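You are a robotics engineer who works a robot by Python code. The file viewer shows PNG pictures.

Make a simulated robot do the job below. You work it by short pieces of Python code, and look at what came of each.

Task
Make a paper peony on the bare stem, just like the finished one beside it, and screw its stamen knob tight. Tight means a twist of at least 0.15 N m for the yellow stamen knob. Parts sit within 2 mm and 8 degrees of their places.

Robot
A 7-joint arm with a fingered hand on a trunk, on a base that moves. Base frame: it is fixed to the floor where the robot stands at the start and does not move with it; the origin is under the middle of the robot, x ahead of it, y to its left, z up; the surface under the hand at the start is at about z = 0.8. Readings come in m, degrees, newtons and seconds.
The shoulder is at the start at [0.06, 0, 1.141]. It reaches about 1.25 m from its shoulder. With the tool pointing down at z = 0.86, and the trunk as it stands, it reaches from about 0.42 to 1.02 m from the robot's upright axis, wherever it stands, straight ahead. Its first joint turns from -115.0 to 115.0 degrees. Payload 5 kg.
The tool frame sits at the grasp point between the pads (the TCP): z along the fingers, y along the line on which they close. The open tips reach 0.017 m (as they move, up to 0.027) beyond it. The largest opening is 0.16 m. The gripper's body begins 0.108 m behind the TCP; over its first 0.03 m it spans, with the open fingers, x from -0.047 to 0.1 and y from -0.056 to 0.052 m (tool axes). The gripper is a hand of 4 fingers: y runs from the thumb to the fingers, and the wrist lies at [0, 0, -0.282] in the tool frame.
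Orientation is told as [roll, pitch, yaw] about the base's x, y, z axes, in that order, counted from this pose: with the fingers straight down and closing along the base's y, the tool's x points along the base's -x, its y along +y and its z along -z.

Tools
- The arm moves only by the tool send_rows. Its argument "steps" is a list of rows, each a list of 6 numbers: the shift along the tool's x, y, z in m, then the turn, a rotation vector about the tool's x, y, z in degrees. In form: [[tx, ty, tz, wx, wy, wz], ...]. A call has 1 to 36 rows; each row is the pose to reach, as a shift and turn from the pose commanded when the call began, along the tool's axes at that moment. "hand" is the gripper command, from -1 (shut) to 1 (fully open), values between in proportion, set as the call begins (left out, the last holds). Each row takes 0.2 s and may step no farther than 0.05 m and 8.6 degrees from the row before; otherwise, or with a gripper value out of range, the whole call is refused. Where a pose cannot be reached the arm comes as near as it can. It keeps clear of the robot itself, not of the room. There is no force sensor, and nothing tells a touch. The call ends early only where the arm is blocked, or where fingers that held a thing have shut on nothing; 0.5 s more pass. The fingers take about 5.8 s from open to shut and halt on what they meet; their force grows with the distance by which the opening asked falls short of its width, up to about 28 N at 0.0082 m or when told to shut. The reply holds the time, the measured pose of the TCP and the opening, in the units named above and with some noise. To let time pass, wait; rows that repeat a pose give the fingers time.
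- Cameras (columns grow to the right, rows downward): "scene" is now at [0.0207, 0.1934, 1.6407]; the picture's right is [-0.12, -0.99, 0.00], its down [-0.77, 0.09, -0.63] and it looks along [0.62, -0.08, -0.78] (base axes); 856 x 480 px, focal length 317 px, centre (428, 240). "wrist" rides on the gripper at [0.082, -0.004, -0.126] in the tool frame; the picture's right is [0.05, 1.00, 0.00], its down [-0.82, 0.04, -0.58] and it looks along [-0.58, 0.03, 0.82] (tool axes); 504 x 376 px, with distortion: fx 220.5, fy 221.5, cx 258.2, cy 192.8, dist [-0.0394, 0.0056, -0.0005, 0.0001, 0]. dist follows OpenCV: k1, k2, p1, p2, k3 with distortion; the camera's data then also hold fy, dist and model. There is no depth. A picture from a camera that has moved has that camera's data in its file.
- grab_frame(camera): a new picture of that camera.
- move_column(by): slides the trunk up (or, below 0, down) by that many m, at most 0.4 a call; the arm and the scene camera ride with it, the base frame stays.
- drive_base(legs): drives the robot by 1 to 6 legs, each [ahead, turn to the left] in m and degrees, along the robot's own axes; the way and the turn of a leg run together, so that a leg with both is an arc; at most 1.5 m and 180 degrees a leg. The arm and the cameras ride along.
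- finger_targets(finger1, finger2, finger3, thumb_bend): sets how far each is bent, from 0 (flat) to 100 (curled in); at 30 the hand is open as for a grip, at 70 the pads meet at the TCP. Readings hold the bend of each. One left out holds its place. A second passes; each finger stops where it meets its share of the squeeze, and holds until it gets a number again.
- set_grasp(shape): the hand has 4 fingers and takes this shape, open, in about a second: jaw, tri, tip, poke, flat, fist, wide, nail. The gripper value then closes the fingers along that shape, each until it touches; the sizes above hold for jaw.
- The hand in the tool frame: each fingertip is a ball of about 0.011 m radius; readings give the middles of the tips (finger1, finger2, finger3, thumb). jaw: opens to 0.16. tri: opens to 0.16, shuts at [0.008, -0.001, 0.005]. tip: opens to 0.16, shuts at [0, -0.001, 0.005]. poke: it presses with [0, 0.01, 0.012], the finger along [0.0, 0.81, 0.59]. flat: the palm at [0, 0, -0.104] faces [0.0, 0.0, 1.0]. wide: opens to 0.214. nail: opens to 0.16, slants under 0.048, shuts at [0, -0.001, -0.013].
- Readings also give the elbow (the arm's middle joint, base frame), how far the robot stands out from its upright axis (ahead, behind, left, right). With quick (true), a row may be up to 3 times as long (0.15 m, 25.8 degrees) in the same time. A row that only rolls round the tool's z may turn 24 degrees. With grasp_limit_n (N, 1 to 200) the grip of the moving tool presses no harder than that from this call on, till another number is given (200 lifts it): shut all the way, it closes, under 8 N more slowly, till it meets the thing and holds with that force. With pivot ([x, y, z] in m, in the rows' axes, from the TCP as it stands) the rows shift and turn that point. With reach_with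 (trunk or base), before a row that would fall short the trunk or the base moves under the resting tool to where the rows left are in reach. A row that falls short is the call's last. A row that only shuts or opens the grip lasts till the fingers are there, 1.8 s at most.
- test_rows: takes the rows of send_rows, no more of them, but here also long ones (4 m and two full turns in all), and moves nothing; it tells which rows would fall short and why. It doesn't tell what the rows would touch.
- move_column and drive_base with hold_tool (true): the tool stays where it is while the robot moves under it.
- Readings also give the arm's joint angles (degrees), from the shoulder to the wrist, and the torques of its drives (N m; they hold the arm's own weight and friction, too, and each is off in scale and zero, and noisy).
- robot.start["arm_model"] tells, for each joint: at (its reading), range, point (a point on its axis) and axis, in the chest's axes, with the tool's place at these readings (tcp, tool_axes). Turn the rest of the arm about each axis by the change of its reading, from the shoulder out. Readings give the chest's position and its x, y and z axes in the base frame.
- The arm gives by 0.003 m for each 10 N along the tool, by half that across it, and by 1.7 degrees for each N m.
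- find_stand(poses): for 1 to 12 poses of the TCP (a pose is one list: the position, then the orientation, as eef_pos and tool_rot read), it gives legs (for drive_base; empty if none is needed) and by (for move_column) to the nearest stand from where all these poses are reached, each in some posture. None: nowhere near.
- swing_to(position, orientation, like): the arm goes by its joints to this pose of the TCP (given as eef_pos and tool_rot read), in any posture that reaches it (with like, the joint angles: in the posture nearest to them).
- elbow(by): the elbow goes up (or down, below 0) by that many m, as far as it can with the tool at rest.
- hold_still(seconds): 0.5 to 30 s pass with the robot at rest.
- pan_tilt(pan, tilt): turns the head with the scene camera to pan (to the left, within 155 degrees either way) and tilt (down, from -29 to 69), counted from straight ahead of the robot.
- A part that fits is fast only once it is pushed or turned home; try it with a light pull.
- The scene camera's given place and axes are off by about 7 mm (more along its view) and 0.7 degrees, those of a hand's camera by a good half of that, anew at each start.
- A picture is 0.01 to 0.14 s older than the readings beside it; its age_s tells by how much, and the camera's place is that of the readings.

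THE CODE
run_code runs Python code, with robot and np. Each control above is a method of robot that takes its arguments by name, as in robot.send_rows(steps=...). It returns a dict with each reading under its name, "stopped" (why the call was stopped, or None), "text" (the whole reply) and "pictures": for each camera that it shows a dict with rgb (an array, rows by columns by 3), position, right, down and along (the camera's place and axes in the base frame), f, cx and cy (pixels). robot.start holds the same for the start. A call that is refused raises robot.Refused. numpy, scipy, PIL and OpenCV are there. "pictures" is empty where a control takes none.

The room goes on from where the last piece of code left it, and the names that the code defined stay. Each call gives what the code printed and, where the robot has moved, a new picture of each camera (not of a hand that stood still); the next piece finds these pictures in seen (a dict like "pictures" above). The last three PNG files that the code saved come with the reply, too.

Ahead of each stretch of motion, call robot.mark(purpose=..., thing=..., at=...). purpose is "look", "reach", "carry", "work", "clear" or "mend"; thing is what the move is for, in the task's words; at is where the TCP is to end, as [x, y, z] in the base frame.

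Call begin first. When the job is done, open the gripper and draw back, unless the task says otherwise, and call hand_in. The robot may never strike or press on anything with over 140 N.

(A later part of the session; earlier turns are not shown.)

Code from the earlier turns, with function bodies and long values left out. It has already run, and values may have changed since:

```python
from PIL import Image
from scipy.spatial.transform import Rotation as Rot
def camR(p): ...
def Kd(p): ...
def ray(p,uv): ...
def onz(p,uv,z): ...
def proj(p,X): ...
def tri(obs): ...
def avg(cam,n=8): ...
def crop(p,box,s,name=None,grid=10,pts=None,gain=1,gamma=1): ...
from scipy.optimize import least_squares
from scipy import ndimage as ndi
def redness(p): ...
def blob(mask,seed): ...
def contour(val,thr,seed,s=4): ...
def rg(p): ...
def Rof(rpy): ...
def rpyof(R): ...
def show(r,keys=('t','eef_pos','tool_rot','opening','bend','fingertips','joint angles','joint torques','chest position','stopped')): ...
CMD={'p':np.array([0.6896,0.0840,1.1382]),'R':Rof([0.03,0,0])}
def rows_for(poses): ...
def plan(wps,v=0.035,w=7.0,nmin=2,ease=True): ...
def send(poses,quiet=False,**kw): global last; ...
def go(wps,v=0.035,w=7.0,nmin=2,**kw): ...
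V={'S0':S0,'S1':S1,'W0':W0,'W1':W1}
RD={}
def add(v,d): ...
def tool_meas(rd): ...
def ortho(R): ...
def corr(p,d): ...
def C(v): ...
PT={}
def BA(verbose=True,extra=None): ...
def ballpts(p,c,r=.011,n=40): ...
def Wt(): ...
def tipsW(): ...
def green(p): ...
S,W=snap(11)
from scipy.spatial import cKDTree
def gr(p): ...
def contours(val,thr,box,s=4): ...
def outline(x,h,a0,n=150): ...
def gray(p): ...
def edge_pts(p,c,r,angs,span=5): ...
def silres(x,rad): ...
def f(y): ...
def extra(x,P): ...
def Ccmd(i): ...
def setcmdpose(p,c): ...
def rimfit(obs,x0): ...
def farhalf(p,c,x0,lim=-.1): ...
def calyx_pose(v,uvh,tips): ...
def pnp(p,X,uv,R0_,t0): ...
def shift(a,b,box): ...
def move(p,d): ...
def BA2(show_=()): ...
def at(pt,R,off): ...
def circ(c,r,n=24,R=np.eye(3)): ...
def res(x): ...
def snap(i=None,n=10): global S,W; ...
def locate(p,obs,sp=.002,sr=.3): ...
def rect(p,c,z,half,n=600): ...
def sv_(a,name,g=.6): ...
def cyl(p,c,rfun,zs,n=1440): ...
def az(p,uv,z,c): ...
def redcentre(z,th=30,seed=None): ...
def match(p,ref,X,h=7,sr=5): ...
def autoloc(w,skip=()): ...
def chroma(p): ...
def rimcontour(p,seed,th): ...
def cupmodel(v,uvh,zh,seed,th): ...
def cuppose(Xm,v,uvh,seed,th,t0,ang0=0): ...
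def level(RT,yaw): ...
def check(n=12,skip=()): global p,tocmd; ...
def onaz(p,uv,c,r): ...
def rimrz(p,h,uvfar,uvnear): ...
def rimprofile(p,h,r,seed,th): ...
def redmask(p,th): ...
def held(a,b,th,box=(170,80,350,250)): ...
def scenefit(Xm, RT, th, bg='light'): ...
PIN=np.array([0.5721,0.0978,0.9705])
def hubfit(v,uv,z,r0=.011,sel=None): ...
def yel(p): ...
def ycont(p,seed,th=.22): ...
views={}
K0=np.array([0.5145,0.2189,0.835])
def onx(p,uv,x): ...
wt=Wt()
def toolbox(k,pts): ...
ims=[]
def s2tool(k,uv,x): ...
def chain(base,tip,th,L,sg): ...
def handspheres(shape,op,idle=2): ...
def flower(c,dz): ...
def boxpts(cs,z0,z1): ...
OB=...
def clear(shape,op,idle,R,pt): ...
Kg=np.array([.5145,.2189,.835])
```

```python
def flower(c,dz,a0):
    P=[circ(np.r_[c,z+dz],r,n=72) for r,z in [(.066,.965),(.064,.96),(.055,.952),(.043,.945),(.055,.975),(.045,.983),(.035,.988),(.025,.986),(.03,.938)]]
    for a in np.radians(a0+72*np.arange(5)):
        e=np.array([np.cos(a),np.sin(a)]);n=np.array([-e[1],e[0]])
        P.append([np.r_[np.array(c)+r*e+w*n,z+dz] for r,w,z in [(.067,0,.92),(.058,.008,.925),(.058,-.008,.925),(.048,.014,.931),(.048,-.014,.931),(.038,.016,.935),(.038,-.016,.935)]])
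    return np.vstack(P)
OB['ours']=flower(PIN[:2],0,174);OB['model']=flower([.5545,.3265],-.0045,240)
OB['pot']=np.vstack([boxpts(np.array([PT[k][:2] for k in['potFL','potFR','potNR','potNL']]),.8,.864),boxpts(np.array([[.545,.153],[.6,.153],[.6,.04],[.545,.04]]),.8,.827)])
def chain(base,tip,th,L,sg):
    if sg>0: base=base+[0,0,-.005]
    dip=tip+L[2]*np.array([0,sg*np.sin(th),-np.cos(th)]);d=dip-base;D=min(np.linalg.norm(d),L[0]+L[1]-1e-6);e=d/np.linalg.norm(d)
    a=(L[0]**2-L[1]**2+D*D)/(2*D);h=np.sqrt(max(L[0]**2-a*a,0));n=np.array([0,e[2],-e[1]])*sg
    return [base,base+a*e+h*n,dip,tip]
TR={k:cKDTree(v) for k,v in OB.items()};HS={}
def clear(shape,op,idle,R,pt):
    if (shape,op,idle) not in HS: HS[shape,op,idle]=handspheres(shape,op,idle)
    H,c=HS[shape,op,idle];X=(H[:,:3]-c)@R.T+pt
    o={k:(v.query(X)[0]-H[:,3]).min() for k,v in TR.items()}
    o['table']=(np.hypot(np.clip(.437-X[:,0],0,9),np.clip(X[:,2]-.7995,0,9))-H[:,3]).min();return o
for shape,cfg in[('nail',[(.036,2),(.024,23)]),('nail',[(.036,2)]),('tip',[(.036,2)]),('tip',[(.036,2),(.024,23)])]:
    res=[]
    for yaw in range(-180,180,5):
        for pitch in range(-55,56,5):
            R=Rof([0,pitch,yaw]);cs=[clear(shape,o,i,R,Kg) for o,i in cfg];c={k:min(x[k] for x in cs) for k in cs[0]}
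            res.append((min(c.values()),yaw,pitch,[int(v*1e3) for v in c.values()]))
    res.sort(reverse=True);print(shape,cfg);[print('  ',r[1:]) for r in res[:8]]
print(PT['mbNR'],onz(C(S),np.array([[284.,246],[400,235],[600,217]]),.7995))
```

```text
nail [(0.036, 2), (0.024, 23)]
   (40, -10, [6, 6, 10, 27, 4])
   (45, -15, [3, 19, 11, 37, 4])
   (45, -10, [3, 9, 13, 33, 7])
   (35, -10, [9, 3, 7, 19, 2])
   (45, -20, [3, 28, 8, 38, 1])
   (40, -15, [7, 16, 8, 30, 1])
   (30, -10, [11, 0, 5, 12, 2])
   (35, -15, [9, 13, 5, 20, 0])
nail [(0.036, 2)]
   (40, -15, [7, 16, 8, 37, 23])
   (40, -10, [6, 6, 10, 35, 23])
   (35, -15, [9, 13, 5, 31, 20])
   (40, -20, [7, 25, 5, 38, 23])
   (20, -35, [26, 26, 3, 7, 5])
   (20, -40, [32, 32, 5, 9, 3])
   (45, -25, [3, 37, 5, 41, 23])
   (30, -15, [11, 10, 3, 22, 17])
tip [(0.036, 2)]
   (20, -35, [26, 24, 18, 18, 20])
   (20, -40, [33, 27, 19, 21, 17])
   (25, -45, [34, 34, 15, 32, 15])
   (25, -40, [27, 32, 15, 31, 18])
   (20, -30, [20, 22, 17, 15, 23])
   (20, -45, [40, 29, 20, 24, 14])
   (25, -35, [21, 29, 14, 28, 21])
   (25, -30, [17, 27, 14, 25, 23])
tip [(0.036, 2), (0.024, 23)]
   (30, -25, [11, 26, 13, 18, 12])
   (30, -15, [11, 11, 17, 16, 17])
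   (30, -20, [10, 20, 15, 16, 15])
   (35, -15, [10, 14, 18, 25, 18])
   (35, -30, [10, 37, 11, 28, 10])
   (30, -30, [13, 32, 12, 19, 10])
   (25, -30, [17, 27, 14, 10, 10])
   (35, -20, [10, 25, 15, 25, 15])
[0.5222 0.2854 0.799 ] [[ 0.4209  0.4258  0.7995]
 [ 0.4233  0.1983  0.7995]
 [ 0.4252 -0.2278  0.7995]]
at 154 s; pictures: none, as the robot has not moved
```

```python
ims=[]
for k in [59,72,28,29]:
    c=RD[k][1];ft=np.array(RD[k][0]['fingertips'])
    row=[]
    for j,r in[(1,.011),(3,.013)]:
        P=np.vstack([ft[j]+[[0,r*np.cos(a),r*np.sin(a)] for a in np.linspace(0,2*np.pi,16,endpoint=False)],ft[j][None]])+[0,0,.0015]
        q=toolbox(k,P);u=np.round(q[-1]).astype(int)
        row.append(np.array(crop(V['S%d'%k],(u[0]-16,u[1]-18,u[0]+16,u[1]+14),12,None,grid=5,gamma=.6,pts=q)))
    ims.append(np.vstack(row))
Image.fromarray(np.hstack(ims)).save('a.png')
# our c5 rim and hub
q=views['W78']
def hubworld(q,uv,z):
    h=onz(q,uv,z);a=np.linspace(0,2*np.pi,120,endpoint=False);rs=np.arange(.009,.013,.00005)
    X=h+np.stack([rs[None]*np.cos(a)[:,None],rs[None]*np.sin(a)[:,None],0*rs[None]*a[:,None]],-1)
    u=proj(q,X.reshape(-1,3)).reshape(len(a),len(rs),2);I=np.asarray(q['rgb'],float).sum(2)
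    gI=ndi.map_coordinates(I,[u[...,1],u[...,0]],order=3);d=np.gradient(ndi.gaussian_filter1d(gI,4,axis=1),axis=1)
    k=d.argmin(1);w=-d.min(1);ok=(w>np.percentile(w,25))&(k>5)&(k<len(rs)-5);P=np.c_[rs[k]*np.cos(a),rs[k]*np.sin(a)][ok]
    s=least_squares(lambda x:(np.linalg.norm(P-x[:2],axis=1)-x[2])*1e4,[0,0,.011],x_scale=.001,loss='cauchy');return h+np.r_[s.x[:2],0],s.x[2]
for z in(.957,.959,.961): print(z,hubworld(q,(260.7,153.1),z))
print('pin top ray at z .9705',onz(q,(260.5,159.3),.9705))
a=crop(V['S77'],(420,85,470,125),14,None,grid=5,gamma=.6);b=crop(V['S78'],(420,85,470,125),14,None,grid=5,gamma=.6,pts=np.vstack([proj(C('S78'),circ(np.r_[PIN[:2],.9855],.025,n=40)),proj(C('S78'),circ(np.r_[PIN[:2],.988],.035,n=40))]))
Image.fromarray(np.hstack([a,b])).save('b.png')
M=np.array([.5545,.3265])
a=crop(V['S78'],(292,100,347,145),14,None,grid=5,gamma=.6,pts=np.vstack([proj(C('S78'),circ(np.r_[M,z],r,n=36)) for r,z in[(.025,.981),(.035,.9835),(.012,.995)]]))
b=crop(V['W33'],(340,40,430,130),7,None,grid=10,gamma=.6,pts=np.vstack([proj(C('W33'),circ(np.r_[M,z],r,n=36)) for r,z in[(.025,.981),(.035,.9835),(.012,.995),(.0075,.955)]]))
Image.fromarray(np.hstack([a,b])).save('c.png')
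```

```text
0.957 (array([0.5739, 0.0982, 0.957 ]), np.float64(0.011149670298962263))
0.959 (array([0.5729, 0.0984, 0.959 ]), np.float64(0.011023906030231945))
0.961 (array([0.572 , 0.0987, 0.961 ]), np.float64(0.010895302405876729))
pin top ray at z .9705 [0.5723 0.0982 0.9705]
at 154 s; pictures: a.png, b.png, c.png
```

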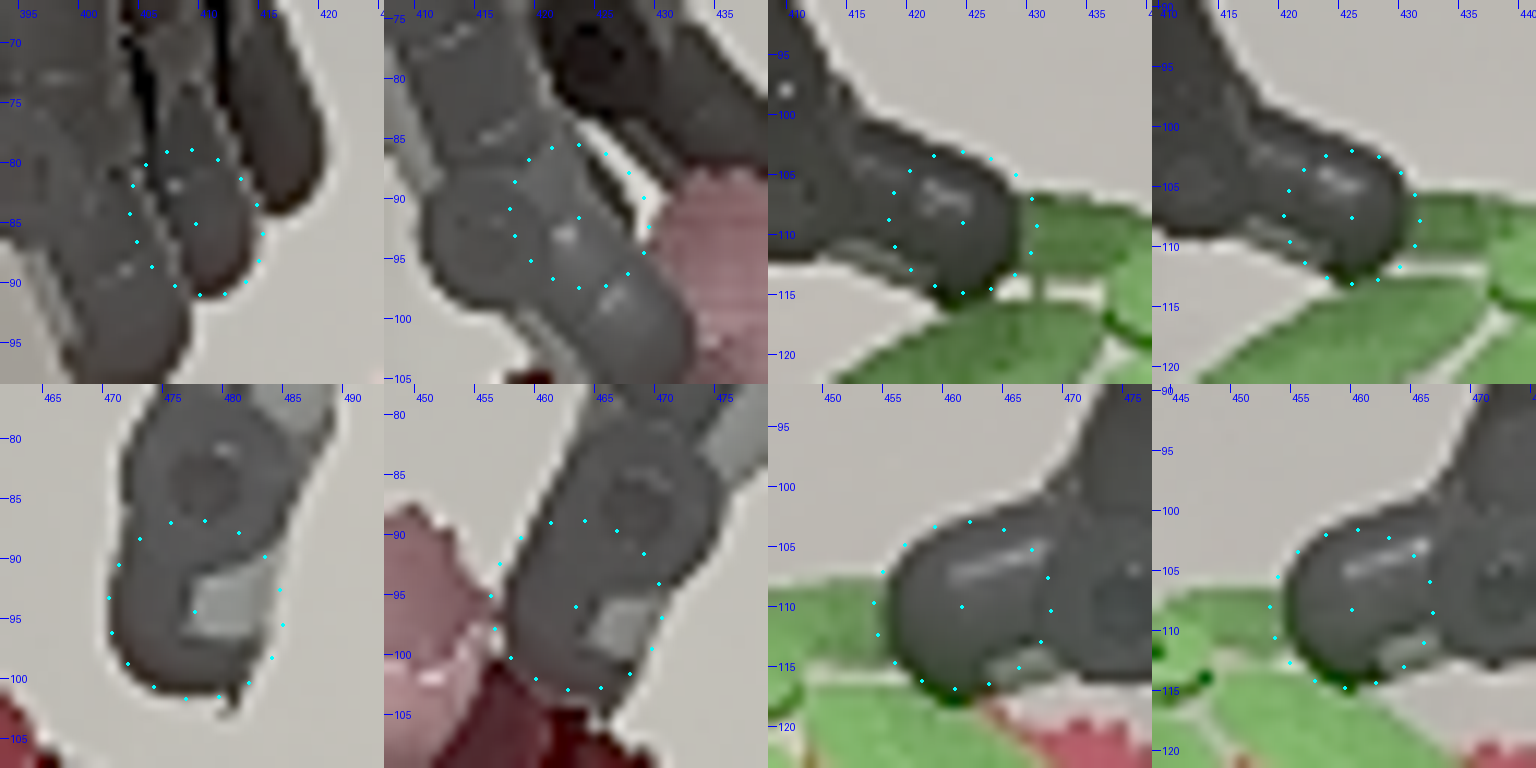

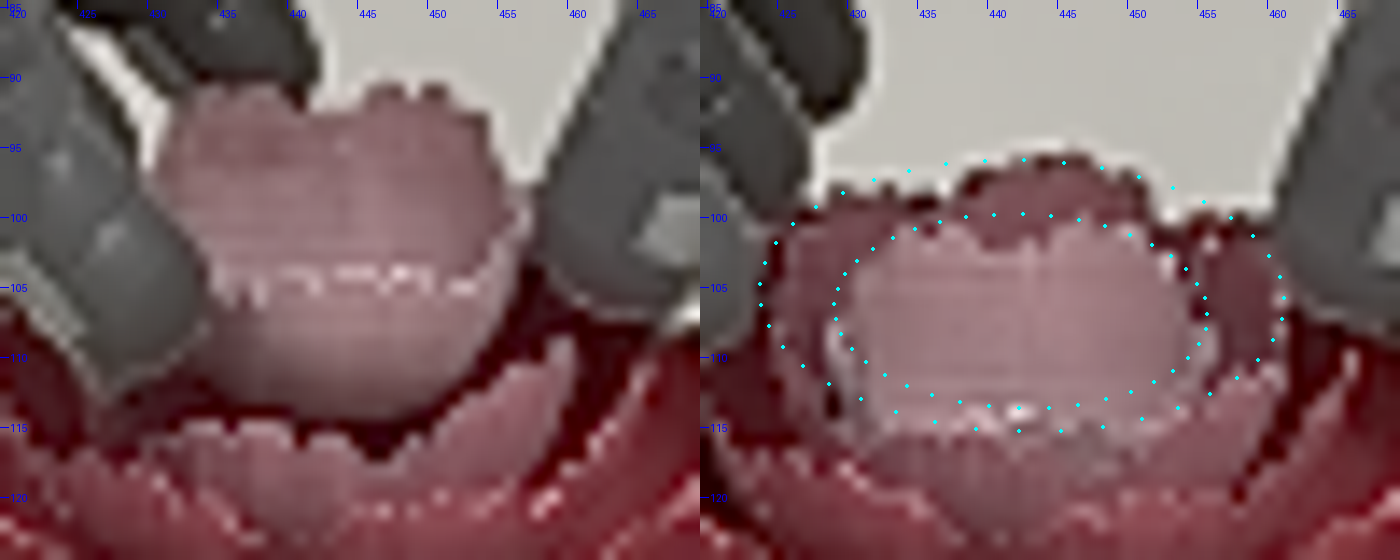

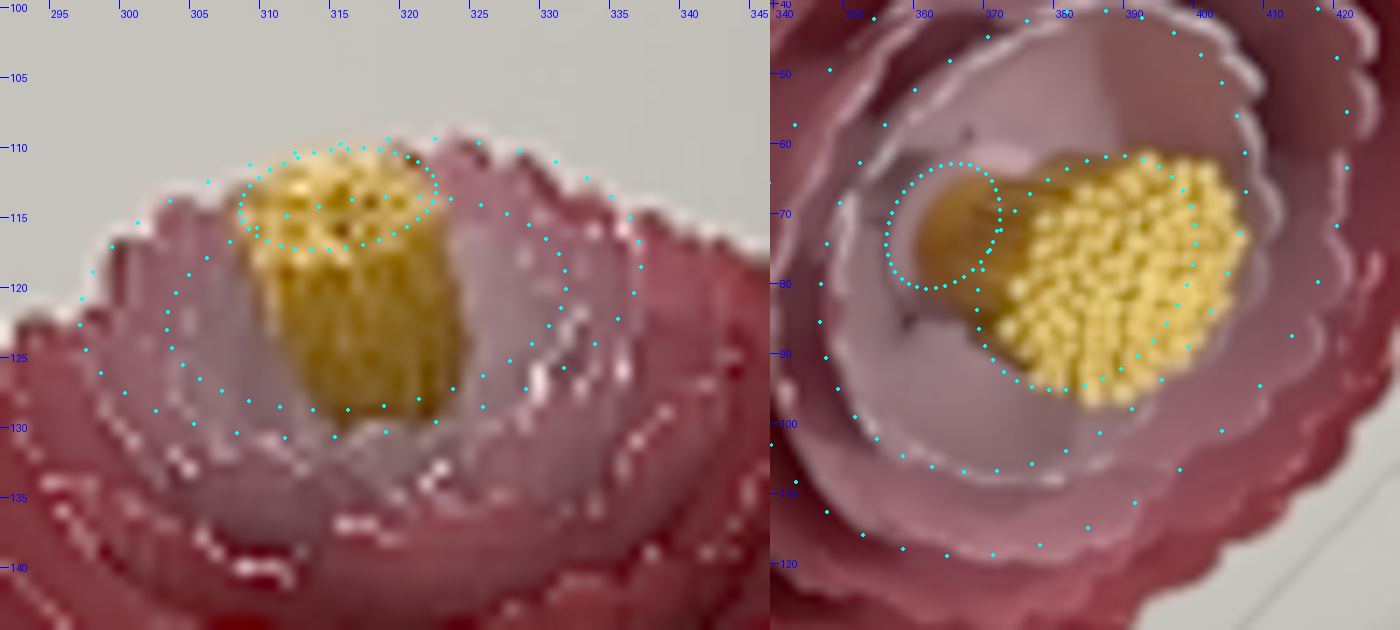

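```python
Kg=np.array([.5145,.2189,.8354])
for roll in(-1.5,0,1.5):
    res=[]
    for yaw in range(20,56,2):
        for pitch in range(-26,-7,2):
            c=clear('nail',.034,2,Rof([roll,pitch,yaw]),Kg);res.append((min(c.values()),yaw,pitch,[int(v*1e3) for v in c.values()]))
    res.sort(reverse=True);print(roll,[r[1:] for r in res[:4]])
Rk=Rof([0,-14,38])
for z in (1.04,1.0,.97,.94,.91,.89,.87,.855,.845):
    res=[]
    for x in np.arange(.45,.516,.005):
        for y in np.arange(.19,.235,.005):
            res.append((min(clear('nail',.04,2,Rk,np.array([x,y,z])).values()),x,y))
    print(z,[(round(x,3),)+tuple(np.round(max((c*1e3,y) for c,xx,y in res if abs(xx-x)<1e-6),3)) for x in np.arange(.45,.516,.015)])
robot.mark(purpose='reach',thing='yellow stamen knob',at=[0.517,0.221,0.824])
go([(np.array([0.570,0.099,1.030]),Rof([0,0,-18])),(np.array([0.545,0.125,1.05]),Rof([0,-4,0]))])
r=robot.set_grasp(shape='nail');last=r;show(r)
```

```text
-1.5 [(40, -14, [9, 14, 10, 37, 23]), (40, -16, [10, 17, 9, 37, 22]), (38, -14, [11, 12, 9, 34, 21]), (42, -16, [9, 18, 10, 39, 23])]
0 [(38, -12, [8, 9, 8, 34, 23]), (38, -14, [8, 13, 7, 35, 23]), (36, -12, [9, 8, 7, 31, 23]), (40, -16, [7, 17, 8, 38, 23])]
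1.5 [(36, -12, [5, 9, 6, 31, 23]), (36, -14, [5, 12, 5, 33, 23]), (34, -12, [6, 8, 5, 28, 23]), (36, -10, [5, 4, 7, 30, 23])]
1.04 [(np.float64(0.45), np.float64(87.553), np.float64(0.23)), (np.float64(0.465), np.float64(80.726), np.float64(0.23)), (np.float64(0.48), np.float64(75.201), np.float64(0.23)), (np.float64(0.495), np.float64(70.225), np.float64(0.23)), (np.float64(0.51), np.float64(66.584), np.float64(0.23))]
1.0 [(np.float64(0.45), np.float64(59.4), np.float64(0.23)), (np.float64(0.465), np.float64(51.39), np.float64(0.23)), (np.float64(0.48), np.float64(44.849), np.float64(0.23)), (np.float64(0.495), np.float64(40.009), np.float64(0.23)), (np.float64(0.51), np.float64(35.953), np.float64(0.23))]
0.97 [(np.float64(0.45), np.float64(44.075), np.float64(0.23)), (np.float64(0.465), np.float64(34.897), np.float64(0.23)), (np.float64(0.48), np.float64(26.873), np.float64(0.23)), (np.float64(0.495), np.float64(20.255), np.float64(0.23)), (np.float64(0.51), np.float64(15.329), np.float64(0.23))]
0.94 [(np.float64(0.45), np.float64(29.748), np.float64(0.23)), (np.float64(0.465), np.float64(19.591), np.float64(0.23)), (np.float64(0.48), np.float64(11.035), np.float64(0.23)), (np.float64(0.495), np.float64(3.753), np.float64(0.23)), (np.float64(0.51), np.float64(-1.538), np.float64(0.23))]
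0.91 [(np.float64(0.45), np.float64(27.361), np.float64(0.23)), (np.float64(0.465), np.float64(16.508), np.float64(0.23)), (np.float64(0.48), np.float64(7.079), np.float64(0.23)), (np.float64(0.495), np.float64(-1.03), np.float64(0.23)), (np.float64(0.51), np.float64(-6.863), np.float64(0.23))]
0.89 [(np.float64(0.45), np.float64(34.923), np.float64(0.23)), (np.float64(0.465), np.float64(25.461), np.float64(0.23)), (np.float64(0.48), np.float64(17.143), np.float64(0.23)), (np.float64(0.495), np.float64(8.441), np.float64(0.23)), (np.float64(0.51), np.float64(-1.265), np.float64(0.23))]
0.87 [(np.float64(0.45), np.float64(44.691), np.float64(0.23)), (np.float64(0.465), np.float64(36.037), np.float64(0.23)), (np.float64(0.48), np.float64(22.131), np.float64(0.23)), (np.float64(0.495), np.float64(9.404), np.float64(0.23)), (np.float64(0.51), np.float64(-4.072), np.float64(0.23))]
0.855 [(np.float64(0.45), np.float64(43.567), np.float64(0.23)), (np.float64(0.465), np.float64(39.159), np.float64(0.23)), (np.float64(0.48), np.float64(28.421), np.float64(0.23)), (np.float64(0.495), np.float64(16.519), np.float64(0.23)), (np.float64(0.51), np.float64(4.46), np.float64(0.23))]
0.845 [(np.float64(0.45), np.float64(33.567), np.float64(0.23)), (np.float64(0.465), np.float64(33.433), np.float64(0.23)), (np.float64(0.48), np.float64(26.169), np.float64(0.23)), (np.float64(0.495), np.float64(18.235), np.float64(0.225)), (np.float64(0.51), np.float64(8.876), np.float64(0.22))]
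cmd [0.545 0.125 1.05 ] [ 0. -4.  0.]
t 155.1
eef_pos [0.5444, 0.126, 1.0487]
tool_rot [-0.3, -4.0, -0.1]
opening 0.0574
bend [55.0, 55.0, 56.0, 55.0]
fingertips [[0.0303, 0.0388, 0.0074], [0.0005, 0.0401, 0.0061], [-0.03, 0.0387, 0.0066], [0.0007, -0.0433, 0.0051]]
joint angles [7.0, -2.7, 21.1, 93.1, -0.2, 85.6, -75.7]
joint torques [-1.36, -17.91, -0.28, -16.28, -0.09, -0.06, 0.27]
chest position [-0.0001, 0.0008, 0.7906]
stopped None
t 156.0
eef_pos [0.5445, 0.126, 1.0487]
tool_rot [-0.2, -3.8, -0.1]
opening 0.1592
bend [8.0, 31.0, 5.0, 30.0]
fingertips [[0.0298, 0.1173, -0.0095], [-0.0007, 0.0905, 0.0067], [-0.0294, 0.1213, -0.0119], [0.0006, -0.0884, 0.0061]]
joint angles [7.0, -2.7, 21.1, 93.1, -0.2, 85.6, -75.7]
joint torques [-1.63, -17.3, -0.43, -16.31, -0.32, -0.13, 0.38]
chest position [-0.0002, 0.0009, 0.7906]
stopped None
at 156 s; pictures: scene, wrist
```

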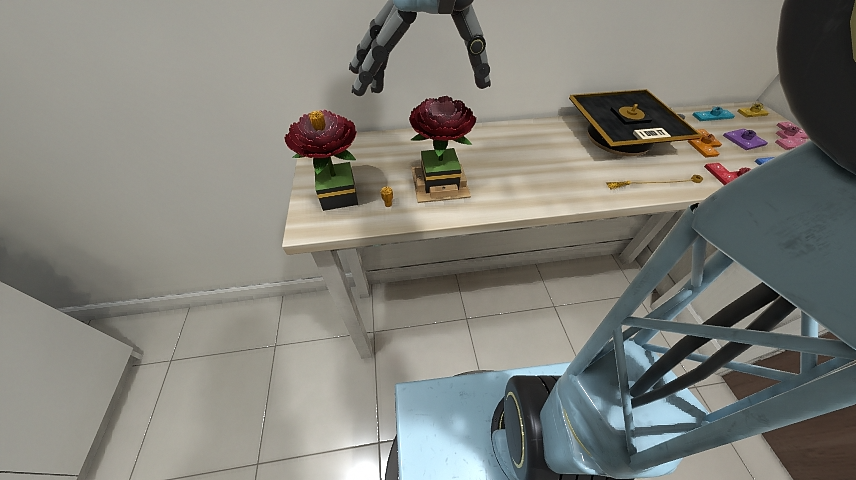

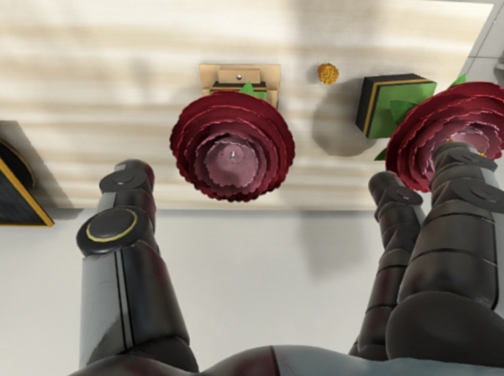

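```python
snap(n=14);views['W79'],_=autoloc(W,('mtNR',))
pinT=np.array([0,-.001,-.0132])
wps=[at([.50,.195,1.055],Rof([0,-10,22]),pinT),at([.468,.24,1.01],Rk,pinT),at([.465,.24,.90],Rk,pinT),at([.486,.230,.856],Rk,pinT)]
P=plan(wps,v=0.018,w=5);print(len(P))
for i,(pp,R) in enumerate(P):
    op=round(max(.036,.16-.0276*.2*i),3);sh='nail' if op<.055 else 'tip'
    HS.setdefault((sh,op,2),handspheres(sh,op,2))
    c=clear(sh,op,2,R,pp+R@HS[sh,op,2][1]);print(i,op,np.round(pp,3),[int(v*1e3) for v in c.values()])
print(robot.test_rows(steps=rows_for(P+[at(Kg,Rk,pinT)]))['text'])
print([(j['range']) for j in robot.start['arm_model']['joints']] if 'joints' in robot.start['arm_model'] else robot.start['arm_model'])
```

```text
snap 79 cam read-cmd [1.  1.7 0.2] [-0.15  0.18 -0.16]
autoloc ['brdNR', 'mbNR', 'mbFR', 'brdNR', 'brdNL', 'mbNR', 'mbFR', 'brdNR', 'brdNL', 'mbNR', 'brdNR', 'brdNL', 'mbNR', 'mbFR'] [-0.35  0.5  -0.35] [ 0.04 -0.02 -0.18] rms px 0.39
20
0 0.16 [0.54  0.133 1.05 ] [51, 76, 169, 183, 233]
1 0.154 [0.531 0.149 1.049] [45, 71, 167, 179, 232]
2 0.149 [0.522 0.164 1.048] [42, 68, 166, 175, 230]
3 0.143 [0.514 0.178 1.046] [40, 66, 164, 173, 228]
4 0.138 [0.505 0.191 1.043] [38, 67, 162, 172, 226]
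5 0.132 [0.497 0.204 1.04 ] [38, 67, 158, 171, 223]
6 0.127 [0.487 0.218 1.031] [38, 66, 151, 167, 214]
7 0.121 [0.478 0.232 1.02 ] [40, 63, 143, 161, 202]
8 0.116 [0.472 0.241 1.006] [39, 60, 135, 154, 189]
9 0.11 [0.47  0.243 0.993] [34, 56, 125, 144, 176]
10 0.105 [0.469 0.243 0.978] [25, 52, 113, 132, 161]
11 0.099 [0.468 0.243 0.961] [20, 50, 101, 119, 144]
12 0.094 [0.468 0.243 0.943] [22, 54, 88, 106, 126]
13 0.088 [0.467 0.243 0.925] [29, 53, 76, 93, 108]
14 0.083 [0.467 0.243 0.907] [30, 47, 65, 84, 90]
15 0.077 [0.467 0.243 0.89 ] [34, 43, 56, 76, 73]
16 0.072 [0.469 0.242 0.874] [38, 38, 49, 70, 57]
17 0.066 [0.477 0.238 0.859] [35, 31, 42, 61, 42]
18 0.061 [0.484 0.234 0.848] [31, 26, 35, 53, 31]
19 0.055 [0.488 0.233 0.843] [31, 23, 33, 49, 26]
every row is in reach
fingertips at the last pose, as now bent (base frame): [[0.42, 0.294, 0.822], [0.462, 0.293, 0.815], [0.463, 0.333, 0.84], [0.573, 0.151, 0.815]]
{'at': [6.92, 20.43, 18.42, 98.41, -7.19, 62.3, -76.24], 'range': [[-112.0, 112.0], [-18.0, 155.0], [-147.0, 147.0], [2.0, 147.0], [-164.0, 164.0], [-115.0, 115.0], [-172.0, 172.0]], 'point': [[0.0599, -0.0001, -0.0999], [0.0599, -0.0001, 0.0001], [0.1118, -0.0064, 0.1404], [0.2727, -0.0122, 0.4536], [0.4201, 0.0183, 0.423], [0.6896, 0.0843, 0.2774], [0.6897, 0.0843, 0.2074]], 'axis': [[0.0001, 0.0001, -1.0], [0.1204, 0.9927, 0.0001], [0.3465, -0.0421, 0.9371], [-0.1796, 0.9775, 0.1104], [0.8601, 0.2105, -0.4647], [-0.238, 0.9713, -0.0005], [0.0003, -0.0005, -1.0]], 'slides': [False, False, False, False, False, False, False], 'tcp': [0.6897, 0.0842, -0.0043], 'tool_axes': [[-1.0, -0.0002, -0.0003], [-0.0002, 1.0, -0.0005], [0.0003, -0.0005, -1.0]]}
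at 156 s; pictures: scene, wrist
```

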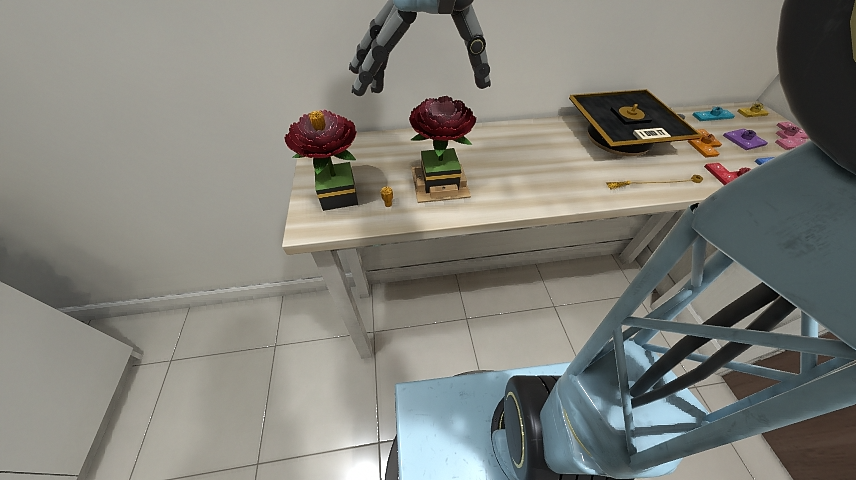

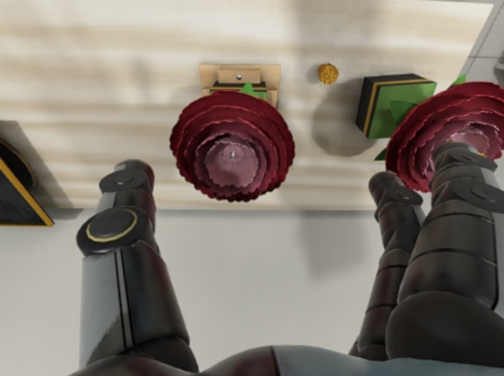

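```python
OB['knob']=np.vstack([circ(np.array([.5145,.2189,z]),r,n=30) for r,z in[(.0122,.84),(.006,.84),(.0122,.835),(.0122,.83),(.012,.82)]]);TR['knob']=cKDTree(OB['knob'])
Rk=Rof([-.5,-14,38])
def pathclr(A,ya,B,yb,op=.036):
    o=[]
    for t in np.linspace(0,1,9):
        o.append(list(clear('nail',op,2,Rof([-.5,-14,ya+(yb-ya)*t]),A+(B-A)*t).values()))
    return np.array(o)
res=[]
for dx in np.arange(-.04,.001,.005):
  for dy in np.arange(-.03,.016,.005):
    for dz in (.0,.01,.02,.03):
      for ya in (28,38):
        A=Kg+[dx,dy,dz];c0=min(clear('nail',.04,2,Rof([-.5,-14,ya]),A).values())
        if c0<.012: continue
        c=pathclr(A,ya,Kg,38);res.append((min(c[:,:5].min(),c[:,5].min()+.003)+.2*c0,dx,dy,dz,ya,(c.min(0)*1e3).astype(int),int(c0*1e3)))
res.sort(key=lambda r:-r[0]);[print(np.round(r[:5],4),r[5:]) for r in res[:10]]
```

```text
[ 0.0084 -0.04   -0.015   0.01   28.    ] (array([ 9, 13,  4, 35,  3, 23]), 21)
[ 0.0078 -0.035  -0.015   0.02   28.    ] (array([ 9, 13,  6, 35,  4, 23]), 18)
[ 0.0077 -0.04   -0.015   0.02   28.    ] (array([ 9, 13,  7, 35,  3, 23]), 19)
[ 0.0077 -0.035  -0.015   0.01   28.    ] (array([ 9, 13,  4, 35,  4, 23]), 17)
[ 0.0076 -0.04   -0.01    0.02   28.    ] (array([ 9, 13,  8, 35,  2, 23]), 23)
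[ 0.0076 -0.035  -0.01    0.02   28.    ] (array([ 9, 13,  8, 35,  3, 23]), 21)
[ 0.0076 -0.035  -0.02    0.02   28.    ] (array([ 9, 13,  5, 35,  4, 23]), 14)
[ 0.0075 -0.04   -0.02    0.02   28.    ] (array([ 9, 13,  5, 35,  4, 23]), 15)
[ 0.0075 -0.02   -0.005   0.03   28.    ] (array([ 9, 12,  8, 35,  3, 23]), 17)
[ 0.0075 -0.04   -0.015   0.02   38.    ] (array([ 9, 13,  8, 35,  3, 23]), 18)
at 156 s; pictures: none, as the robot has not moved
```

```python
Ra=Rof([-.5,-14,35])
wps=[at([.50,.195,1.055],Rof([0,-10,21]),pinT),at([.466,.234,1.01],Ra,pinT),at([.462,.228,.905],Ra,pinT),at(Kg+[-.029,-.012,.024],Ra,pinT)]
P=plan(wps,v=0.015,w=5);print(len(P));mn=1
for i,(pp,R) in enumerate(P):
    op=round(max(.038,.16-.0276*.2*i),3);sh='nail' if op<.055 else 'tip'
    HS.setdefault((sh,op,2),handspheres(sh,op,2))
    c=clear(sh,op,2,R,pp+R@HS[sh,op,2][1]);mn=min(mn,*c.values())
print('min clearance',mn)
if mn>.011:
    send(P,hand=.038/.08-1,grasp_limit_n=200)
    snap(n=14);p=C(W)
    kp=lambda q,c:np.vstack([proj(q,circ(np.r_[c[:2],c[2]+z],r,n=16)) for z,r in [(0,.0075),(0.0405,.012)]])
    u=np.round(proj(p,Kg)).astype(int)
    crop(W,(u[0]-45,u[1]-55,u[0]+45,u[1]+35),10,'a.png',gamma=.7,pts=kp(p,np.array([.5145,.2189,.801])))
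    crop(S,(270,60,490,250),5,'b.png',gamma=.7)
```

```text
23
min clearance 0.016169320582864383
cmd [0.4876 0.2095 0.8466] [ -0.5 -14.   35. ]
t 160.5
eef_pos [0.4698, 0.2358, 1.0027]
tool_rot [-0.3, -13.3, 33.2]
opening 0.0423
bend [5.0, 67.0, 3.0, 50.0]
fingertips [[0.0308, 0.1192, -0.0106], [0.0003, 0.0276, -0.0119], [-0.0294, 0.1213, -0.0119], [-0.0006, -0.0366, -0.011]]
joint angles [-23.5, -11.3, 5.1, 108.2, 1.9, 69.7, -95.0]
joint torques [-1.39, -12.39, 0.27, -17.04, -0.05, -0.45, 0.39]
chest position [-0.0002, 0.0009, 0.7906]
stopped None
snap 80 cam read-cmd [-20.5  30.2 157.6] [-0.24  0.68 -1.79]
at 160 s; pictures: scene, wrist, a.png, b.png
```

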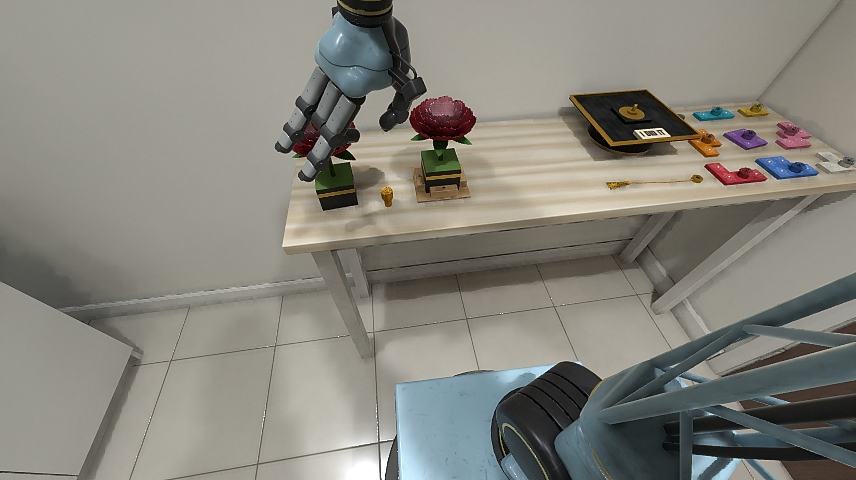

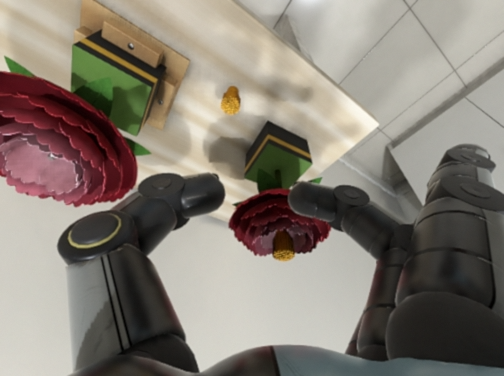

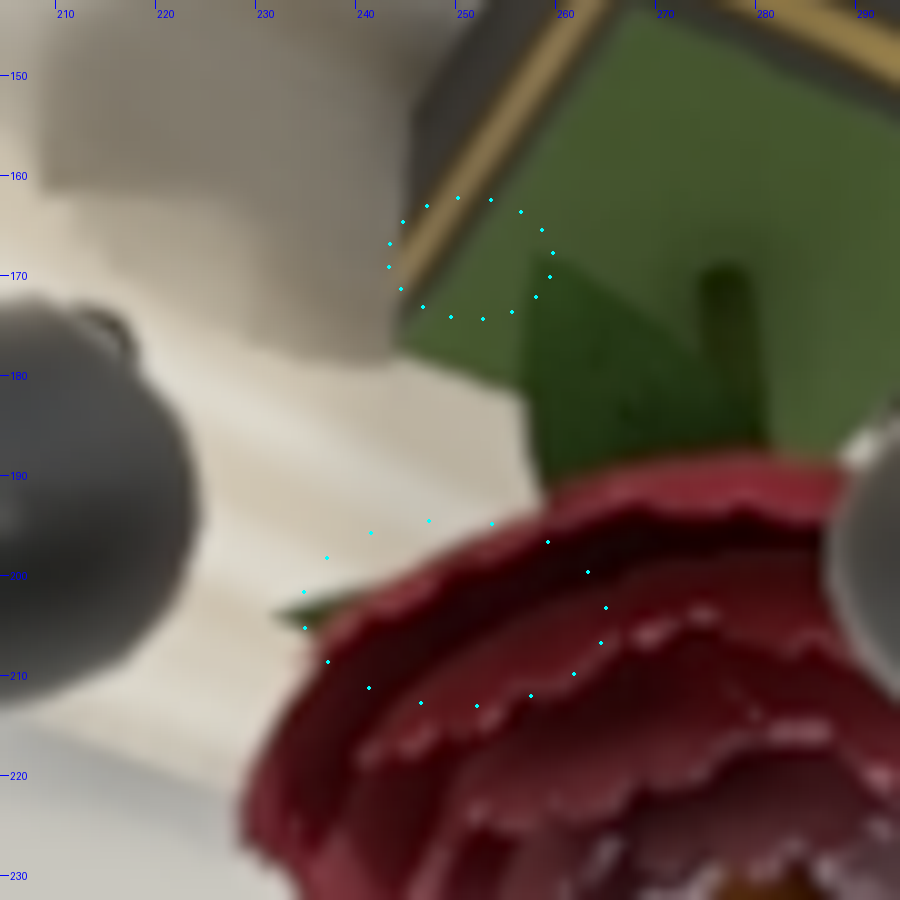

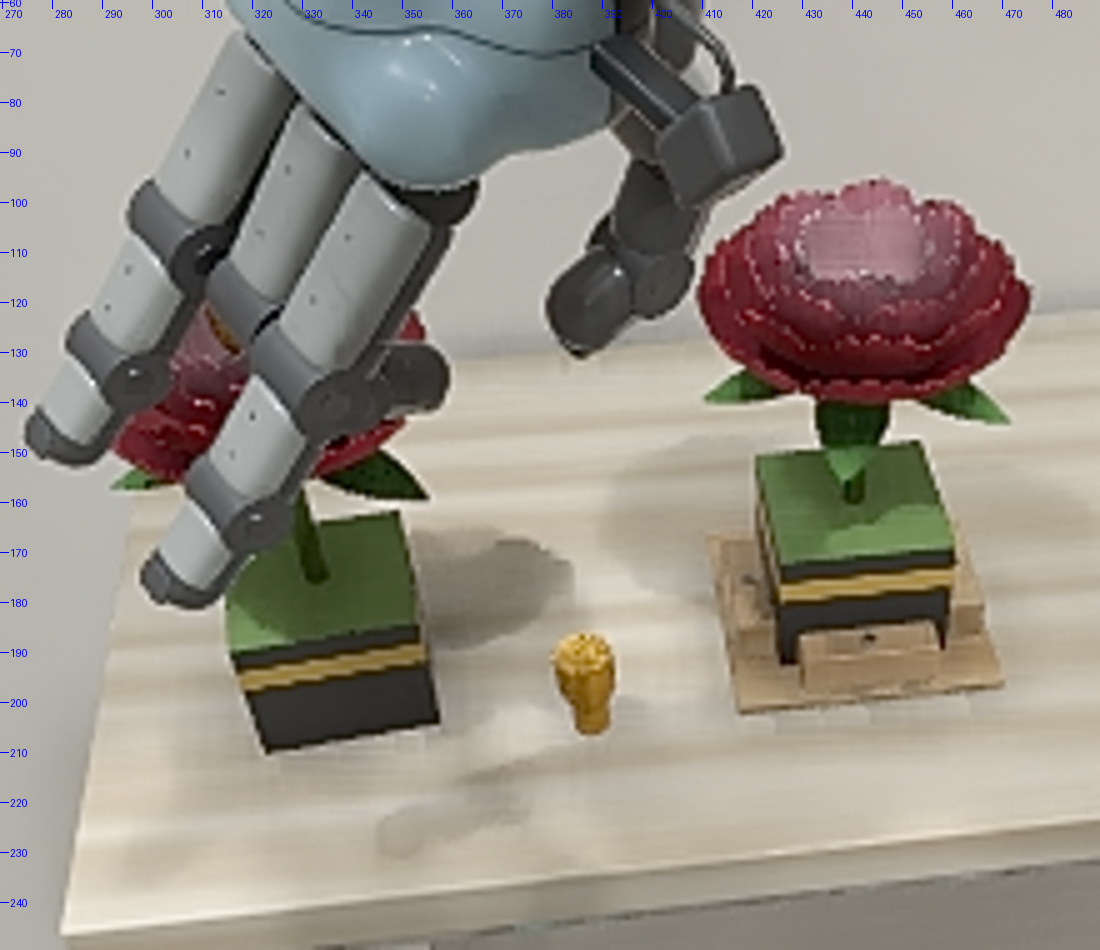

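```python
print(last['text'])
for i,(pp,R) in enumerate(P[6:13]): print(i+7,pp,rpyof(R))
rs=[robot.grab_frame(camera='wrist') for i in range(6)]
print(np.mean([r['eef_pos'] for r in rs],0),np.mean([r['tool_rot'] for r in rs],0),rs[-1]['fingertips'],rs[-1]['opening'])
```

```text
t: 160.5
eef_pos: [0.4698, 0.2358, 1.0027]
tool_rot: [-0.3, -13.3, 33.2]
opening: 0.0423
shape: nail
bend: [5.0, 67.0, 3.0, 50.0]
fingertips: [[0.0308, 0.1192, -0.0106], [0.0003, 0.0276, -0.0119], [-0.0294, 0.1213, -0.0119], [-0.0006, -0.0366, -0.011]]
joint angles: [-23.5, -11.3, 5.1, 108.2, 1.9, 69.7, -95.0]
joint torques: [-1.39, -12.39, 0.27, -17.04, -0.05, -0.45, 0.39]
elbow: [0.0128, -0.0193, 1.2902]
out of reach, approached as far as the arm can: row 11 (row 11: the arm would meet the robot's body; short by 0.007 m and 2.0 degrees)
joints allow a turn about the tool's z of: [0.0, -10.0]
trunk travel left (down, up): [-0.146, 0.844]
robot x, y, heading: [0.0031, -0.0013, 0.2]
stands out: [0.523, 0.31, 0.37, 0.35]
chest position: [-0.0002, 0.0009, 0.7906]
chest axes: [[1.0, 0.0, 0.0], [0.0, 1.0, -0.0001], [0.0, 0.0001, 1.0]]
head pan, tilt: [-7.0, 51.0]
7 [0.4962 0.2042 1.0391] [ -0.0107 -10.6008  23.0684]
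8 [0.4872 0.2155 1.0315] [ -0.064  -11.4523  26.0121]
9 [0.4785 0.2258 1.0211] [ -0.1621 -12.2999  28.9657]
10 [0.4716 0.2335 1.0093] [ -0.3052 -13.1414  31.9308]
11 [0.4681 0.2366 0.9975] [ -0.4935 -13.9746  34.9084]
12 [0.4671 0.2364 0.9853] [ -0.5 -14.   35. ]
13 [0.4662 0.2361 0.9714] [ -0.5 -14.   35. ]
Traceback (most recent call last):
  File "code104", line 4, in <module>
    print(np.mean([r['eef_pos'] for r in rs],0),np.mean([r['tool_rot'] for r in rs],0),rs[-1]['fingertips'],rs[-1]['opening'])
                   ~^^^^^^^^^^^
KeyError: 'eef_pos'
at 160 s; pictures: none, as the robot has not moved
```

```python
import re,json
def tips_of(t): return np.array(json.loads(re.search(r'\(base frame\): (\[\[.*?\]\])',t).group(1)))
t=robot.test_rows(steps=[[0,0,0,0,0,0]])['text'];print(t)
Rr=Rof(last['tool_rot']);print(np.array(last['eef_pos'])+np.array(last['fingertips'])@Rr.T)
print(P[10][0]+np.array(last['fingertips'])@P[10][1].T)
r=robot.grab_frame(camera='wrist');print(r.keys(),r['text'])
```

```text
every row is in reach
fingertips at the last pose, as now bent (base frame): [[0.378, 0.318, 1.005], [0.453, 0.256, 1.014], [0.426, 0.351, 1.02], [0.488, 0.203, 1.014]]
[[0.3775 0.3179 1.0053]
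 [0.4521 0.2573 1.0141]
 [0.4251 0.3516 1.0204]
 [0.4881 0.2041 1.0137]]
[[0.3735 0.316  0.9994]
 [0.4497 0.2575 1.0088]
 [0.4199 0.3509 1.0152]
 [0.4873 0.2054 1.0087]]
dict_keys(['stopped', 'text', 'taken', 'pictures']) taken
at 160 s; pictures: scene, wrist
```

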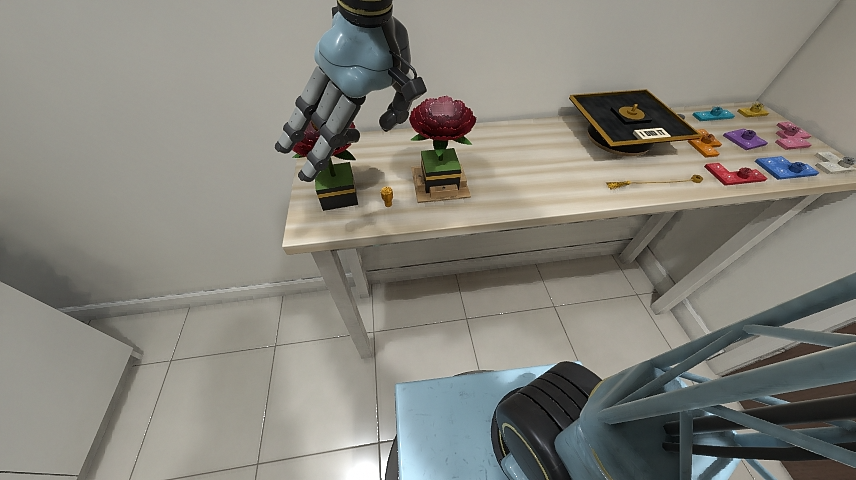

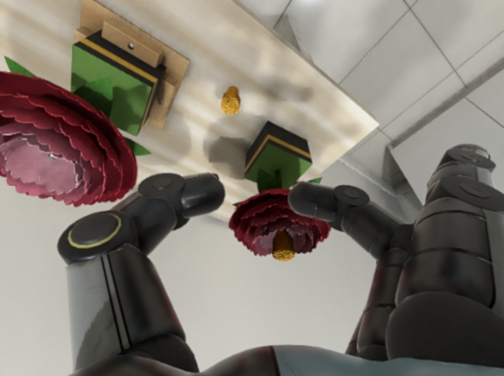

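```python
def resync(sc=.12):
    rng=np.random.default_rng(0);D=[];ft=np.array(last['fingertips'])
    for i in range(14):
        row=np.r_[rng.uniform(-sc,sc,3),0,0,0] if i else np.zeros(6)
        t=robot.test_rows(steps=[list(map(float,row))])['text']
        if 'every row' in t: D.append((row,tips_of(t)))
    R0=Rof(last['tool_rot']);p0=np.array(last['eef_pos'])
    def res(x):
        R=Rot.from_rotvec(x[3:6]).as_matrix()@R0;f=ft+x[6:].reshape(4,3)
        return np.r_[np.concatenate([(p0+x[:3]+(f+row[:3])@R.T-T).ravel() for row,T in D])/.0003,x[6:]/.0006]
    s=least_squares(res,np.zeros(18),x_scale=.001);print(len(D),'shift',s.x[:3]*1e3,np.degrees(s.x[3:6]),'rms',s.fun.std(),'\ntips',ft+s.x[6:].reshape(4,3))
    CMD['p']=p0+s.x[:3];CMD['R']=Rot.from_rotvec(s.x[3:6]).as_matrix()@R0
resync();print(CMD['p'],rpyof(CMD['R']))
def clrpath(P,op=.04,skip=()):
    return np.min([[v for k,v in clear('nail',op,2,R,pp+R@pinT).items() if k not in skip] for pp,R in P],0)*1e3
for (xa,ya,pa,wa) in [(.473,.241,-13,35),(.475,.243,-12,35),(.472,.24,-11,35)]:
    Rb=Rof([-.5,pa,wa])
    P=plan([at([xa,ya,.98],Rb,pinT),at([xa-.003,ya-.005,.905],Rb,pinT),at(Kg+[-.029,-.012,.024],Ra,pinT)],v=0.022,w=5)
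    print(clrpath(P),robot.test_rows(steps=rows_for(P))['text'])
```

```text
7 shift [ 0.6434 -0.8737 -0.0277] [-0.0403 -0.1824  0.0615] rms 0.9339995081660382 
tips [[ 0.0301  0.1201 -0.0101]
 [ 0.0003  0.0272 -0.0122]
 [-0.0297  0.1211 -0.0121]
 [ 0.0003 -0.0369 -0.011 ]]
[0.4704 0.2349 1.0027] [ -0.4374 -13.4304  33.2932]
[17.4843 32.3131 15.8523 63.5003 21.6281 47.5618] every row is in reach
fingertips at the last pose, as now bent (base frame): [[0.393, 0.29, 0.848], [0.469, 0.23, 0.858], [0.44, 0.324, 0.865], [0.506, 0.178, 0.858]]
[17.4843 30.1838 15.8523 62.4883 21.6281 47.5618] every row is in reach
fingertips at the last pose, as now bent (base frame): [[0.393, 0.29, 0.848], [0.469, 0.23, 0.858], [0.44, 0.324, 0.865], [0.506, 0.178, 0.858]]
[17.4843 32.0501 15.8523 63.7672 21.6281 47.5618] every row is in reach
fingertips at the last pose, as now bent (base frame): [[0.393, 0.29, 0.848], [0.469, 0.23, 0.858], [0.44, 0.324, 0.865], [0.506, 0.178, 0.858]]
at 160 s; pictures: scene, wrist
```

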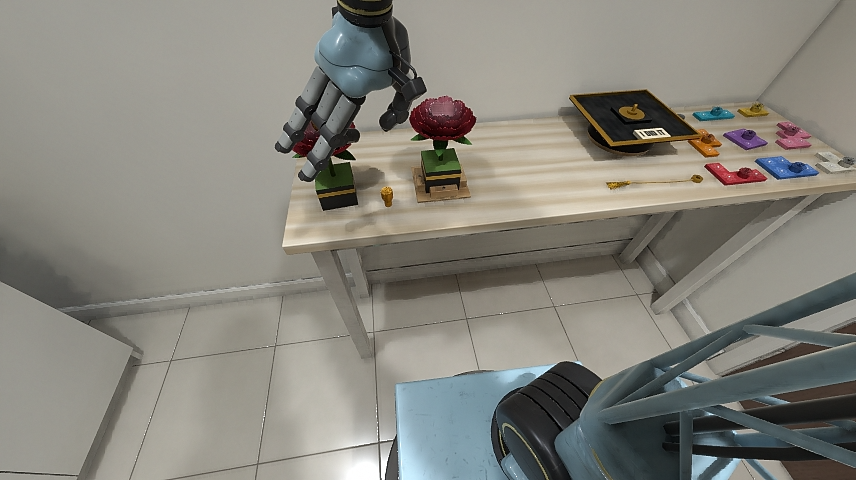

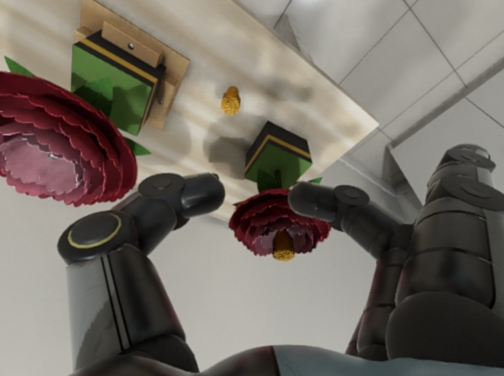

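```python
Rb=Rof([-.5,-12,35])
P=plan([at([.475,.243,.98],Rb,pinT),at([.472,.238,.905],Rb,pinT),at(Kg+[-.029,-.012,.024],Ra,pinT)],v=0.022,w=5)
_send=send
def send(poses,quiet=False,**kw):
    r=_send(poses,quiet,**kw)
    if 'out of reach' in r['text'] or 'short' in r['text']: print('!!! SHORT',r['text'])
    return r
send(P)
snap(n=14);p=C(W)
kp=lambda q,c:np.vstack([proj(q,circ(np.r_[c[:2],c[2]+z],r,n=16)) for z,r in [(0,.0075),(0.0405,.012)]])
u=np.round(proj(p,Kg)).astype(int)
crop(W,(u[0]-45,u[1]-55,u[0]+45,u[1]+35),10,'a.png',gamma=.7,pts=kp(p,np.array([.5145,.2189,.801])))
crop(S,(270,60,490,250),5,'b.png',gamma=.7)
```

```text
cmd [0.4876 0.2095 0.8466] [ -0.5 -14.   35. ]
t 163.0
eef_pos [0.4878, 0.2084, 0.8459]
tool_rot [-0.4, -14.1, 34.9]
opening 0.0376
bend [5.0, 65.0, 1.0, 50.0]
fingertips [[0.0308, 0.1192, -0.0106], [0.0, 0.028, -0.0117], [-0.0302, 0.1243, -0.0143], [0.0003, -0.0325, -0.0137]]
joint angles [-22.4, -7.4, 2.3, 124.6, 3.1, 48.9, -101.8]
joint torques [-1.46, -14.59, 0.16, -15.45, -0.16, -0.44, 0.41]
chest position [-0.0002, 0.0009, 0.7906]
stopped None
snap 81 cam read-cmd [-0.4  0.1 -0.1] [ 0.05 -0.03 -0.13]
at 163 s; pictures: scene, wrist, a.png, b.png
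```

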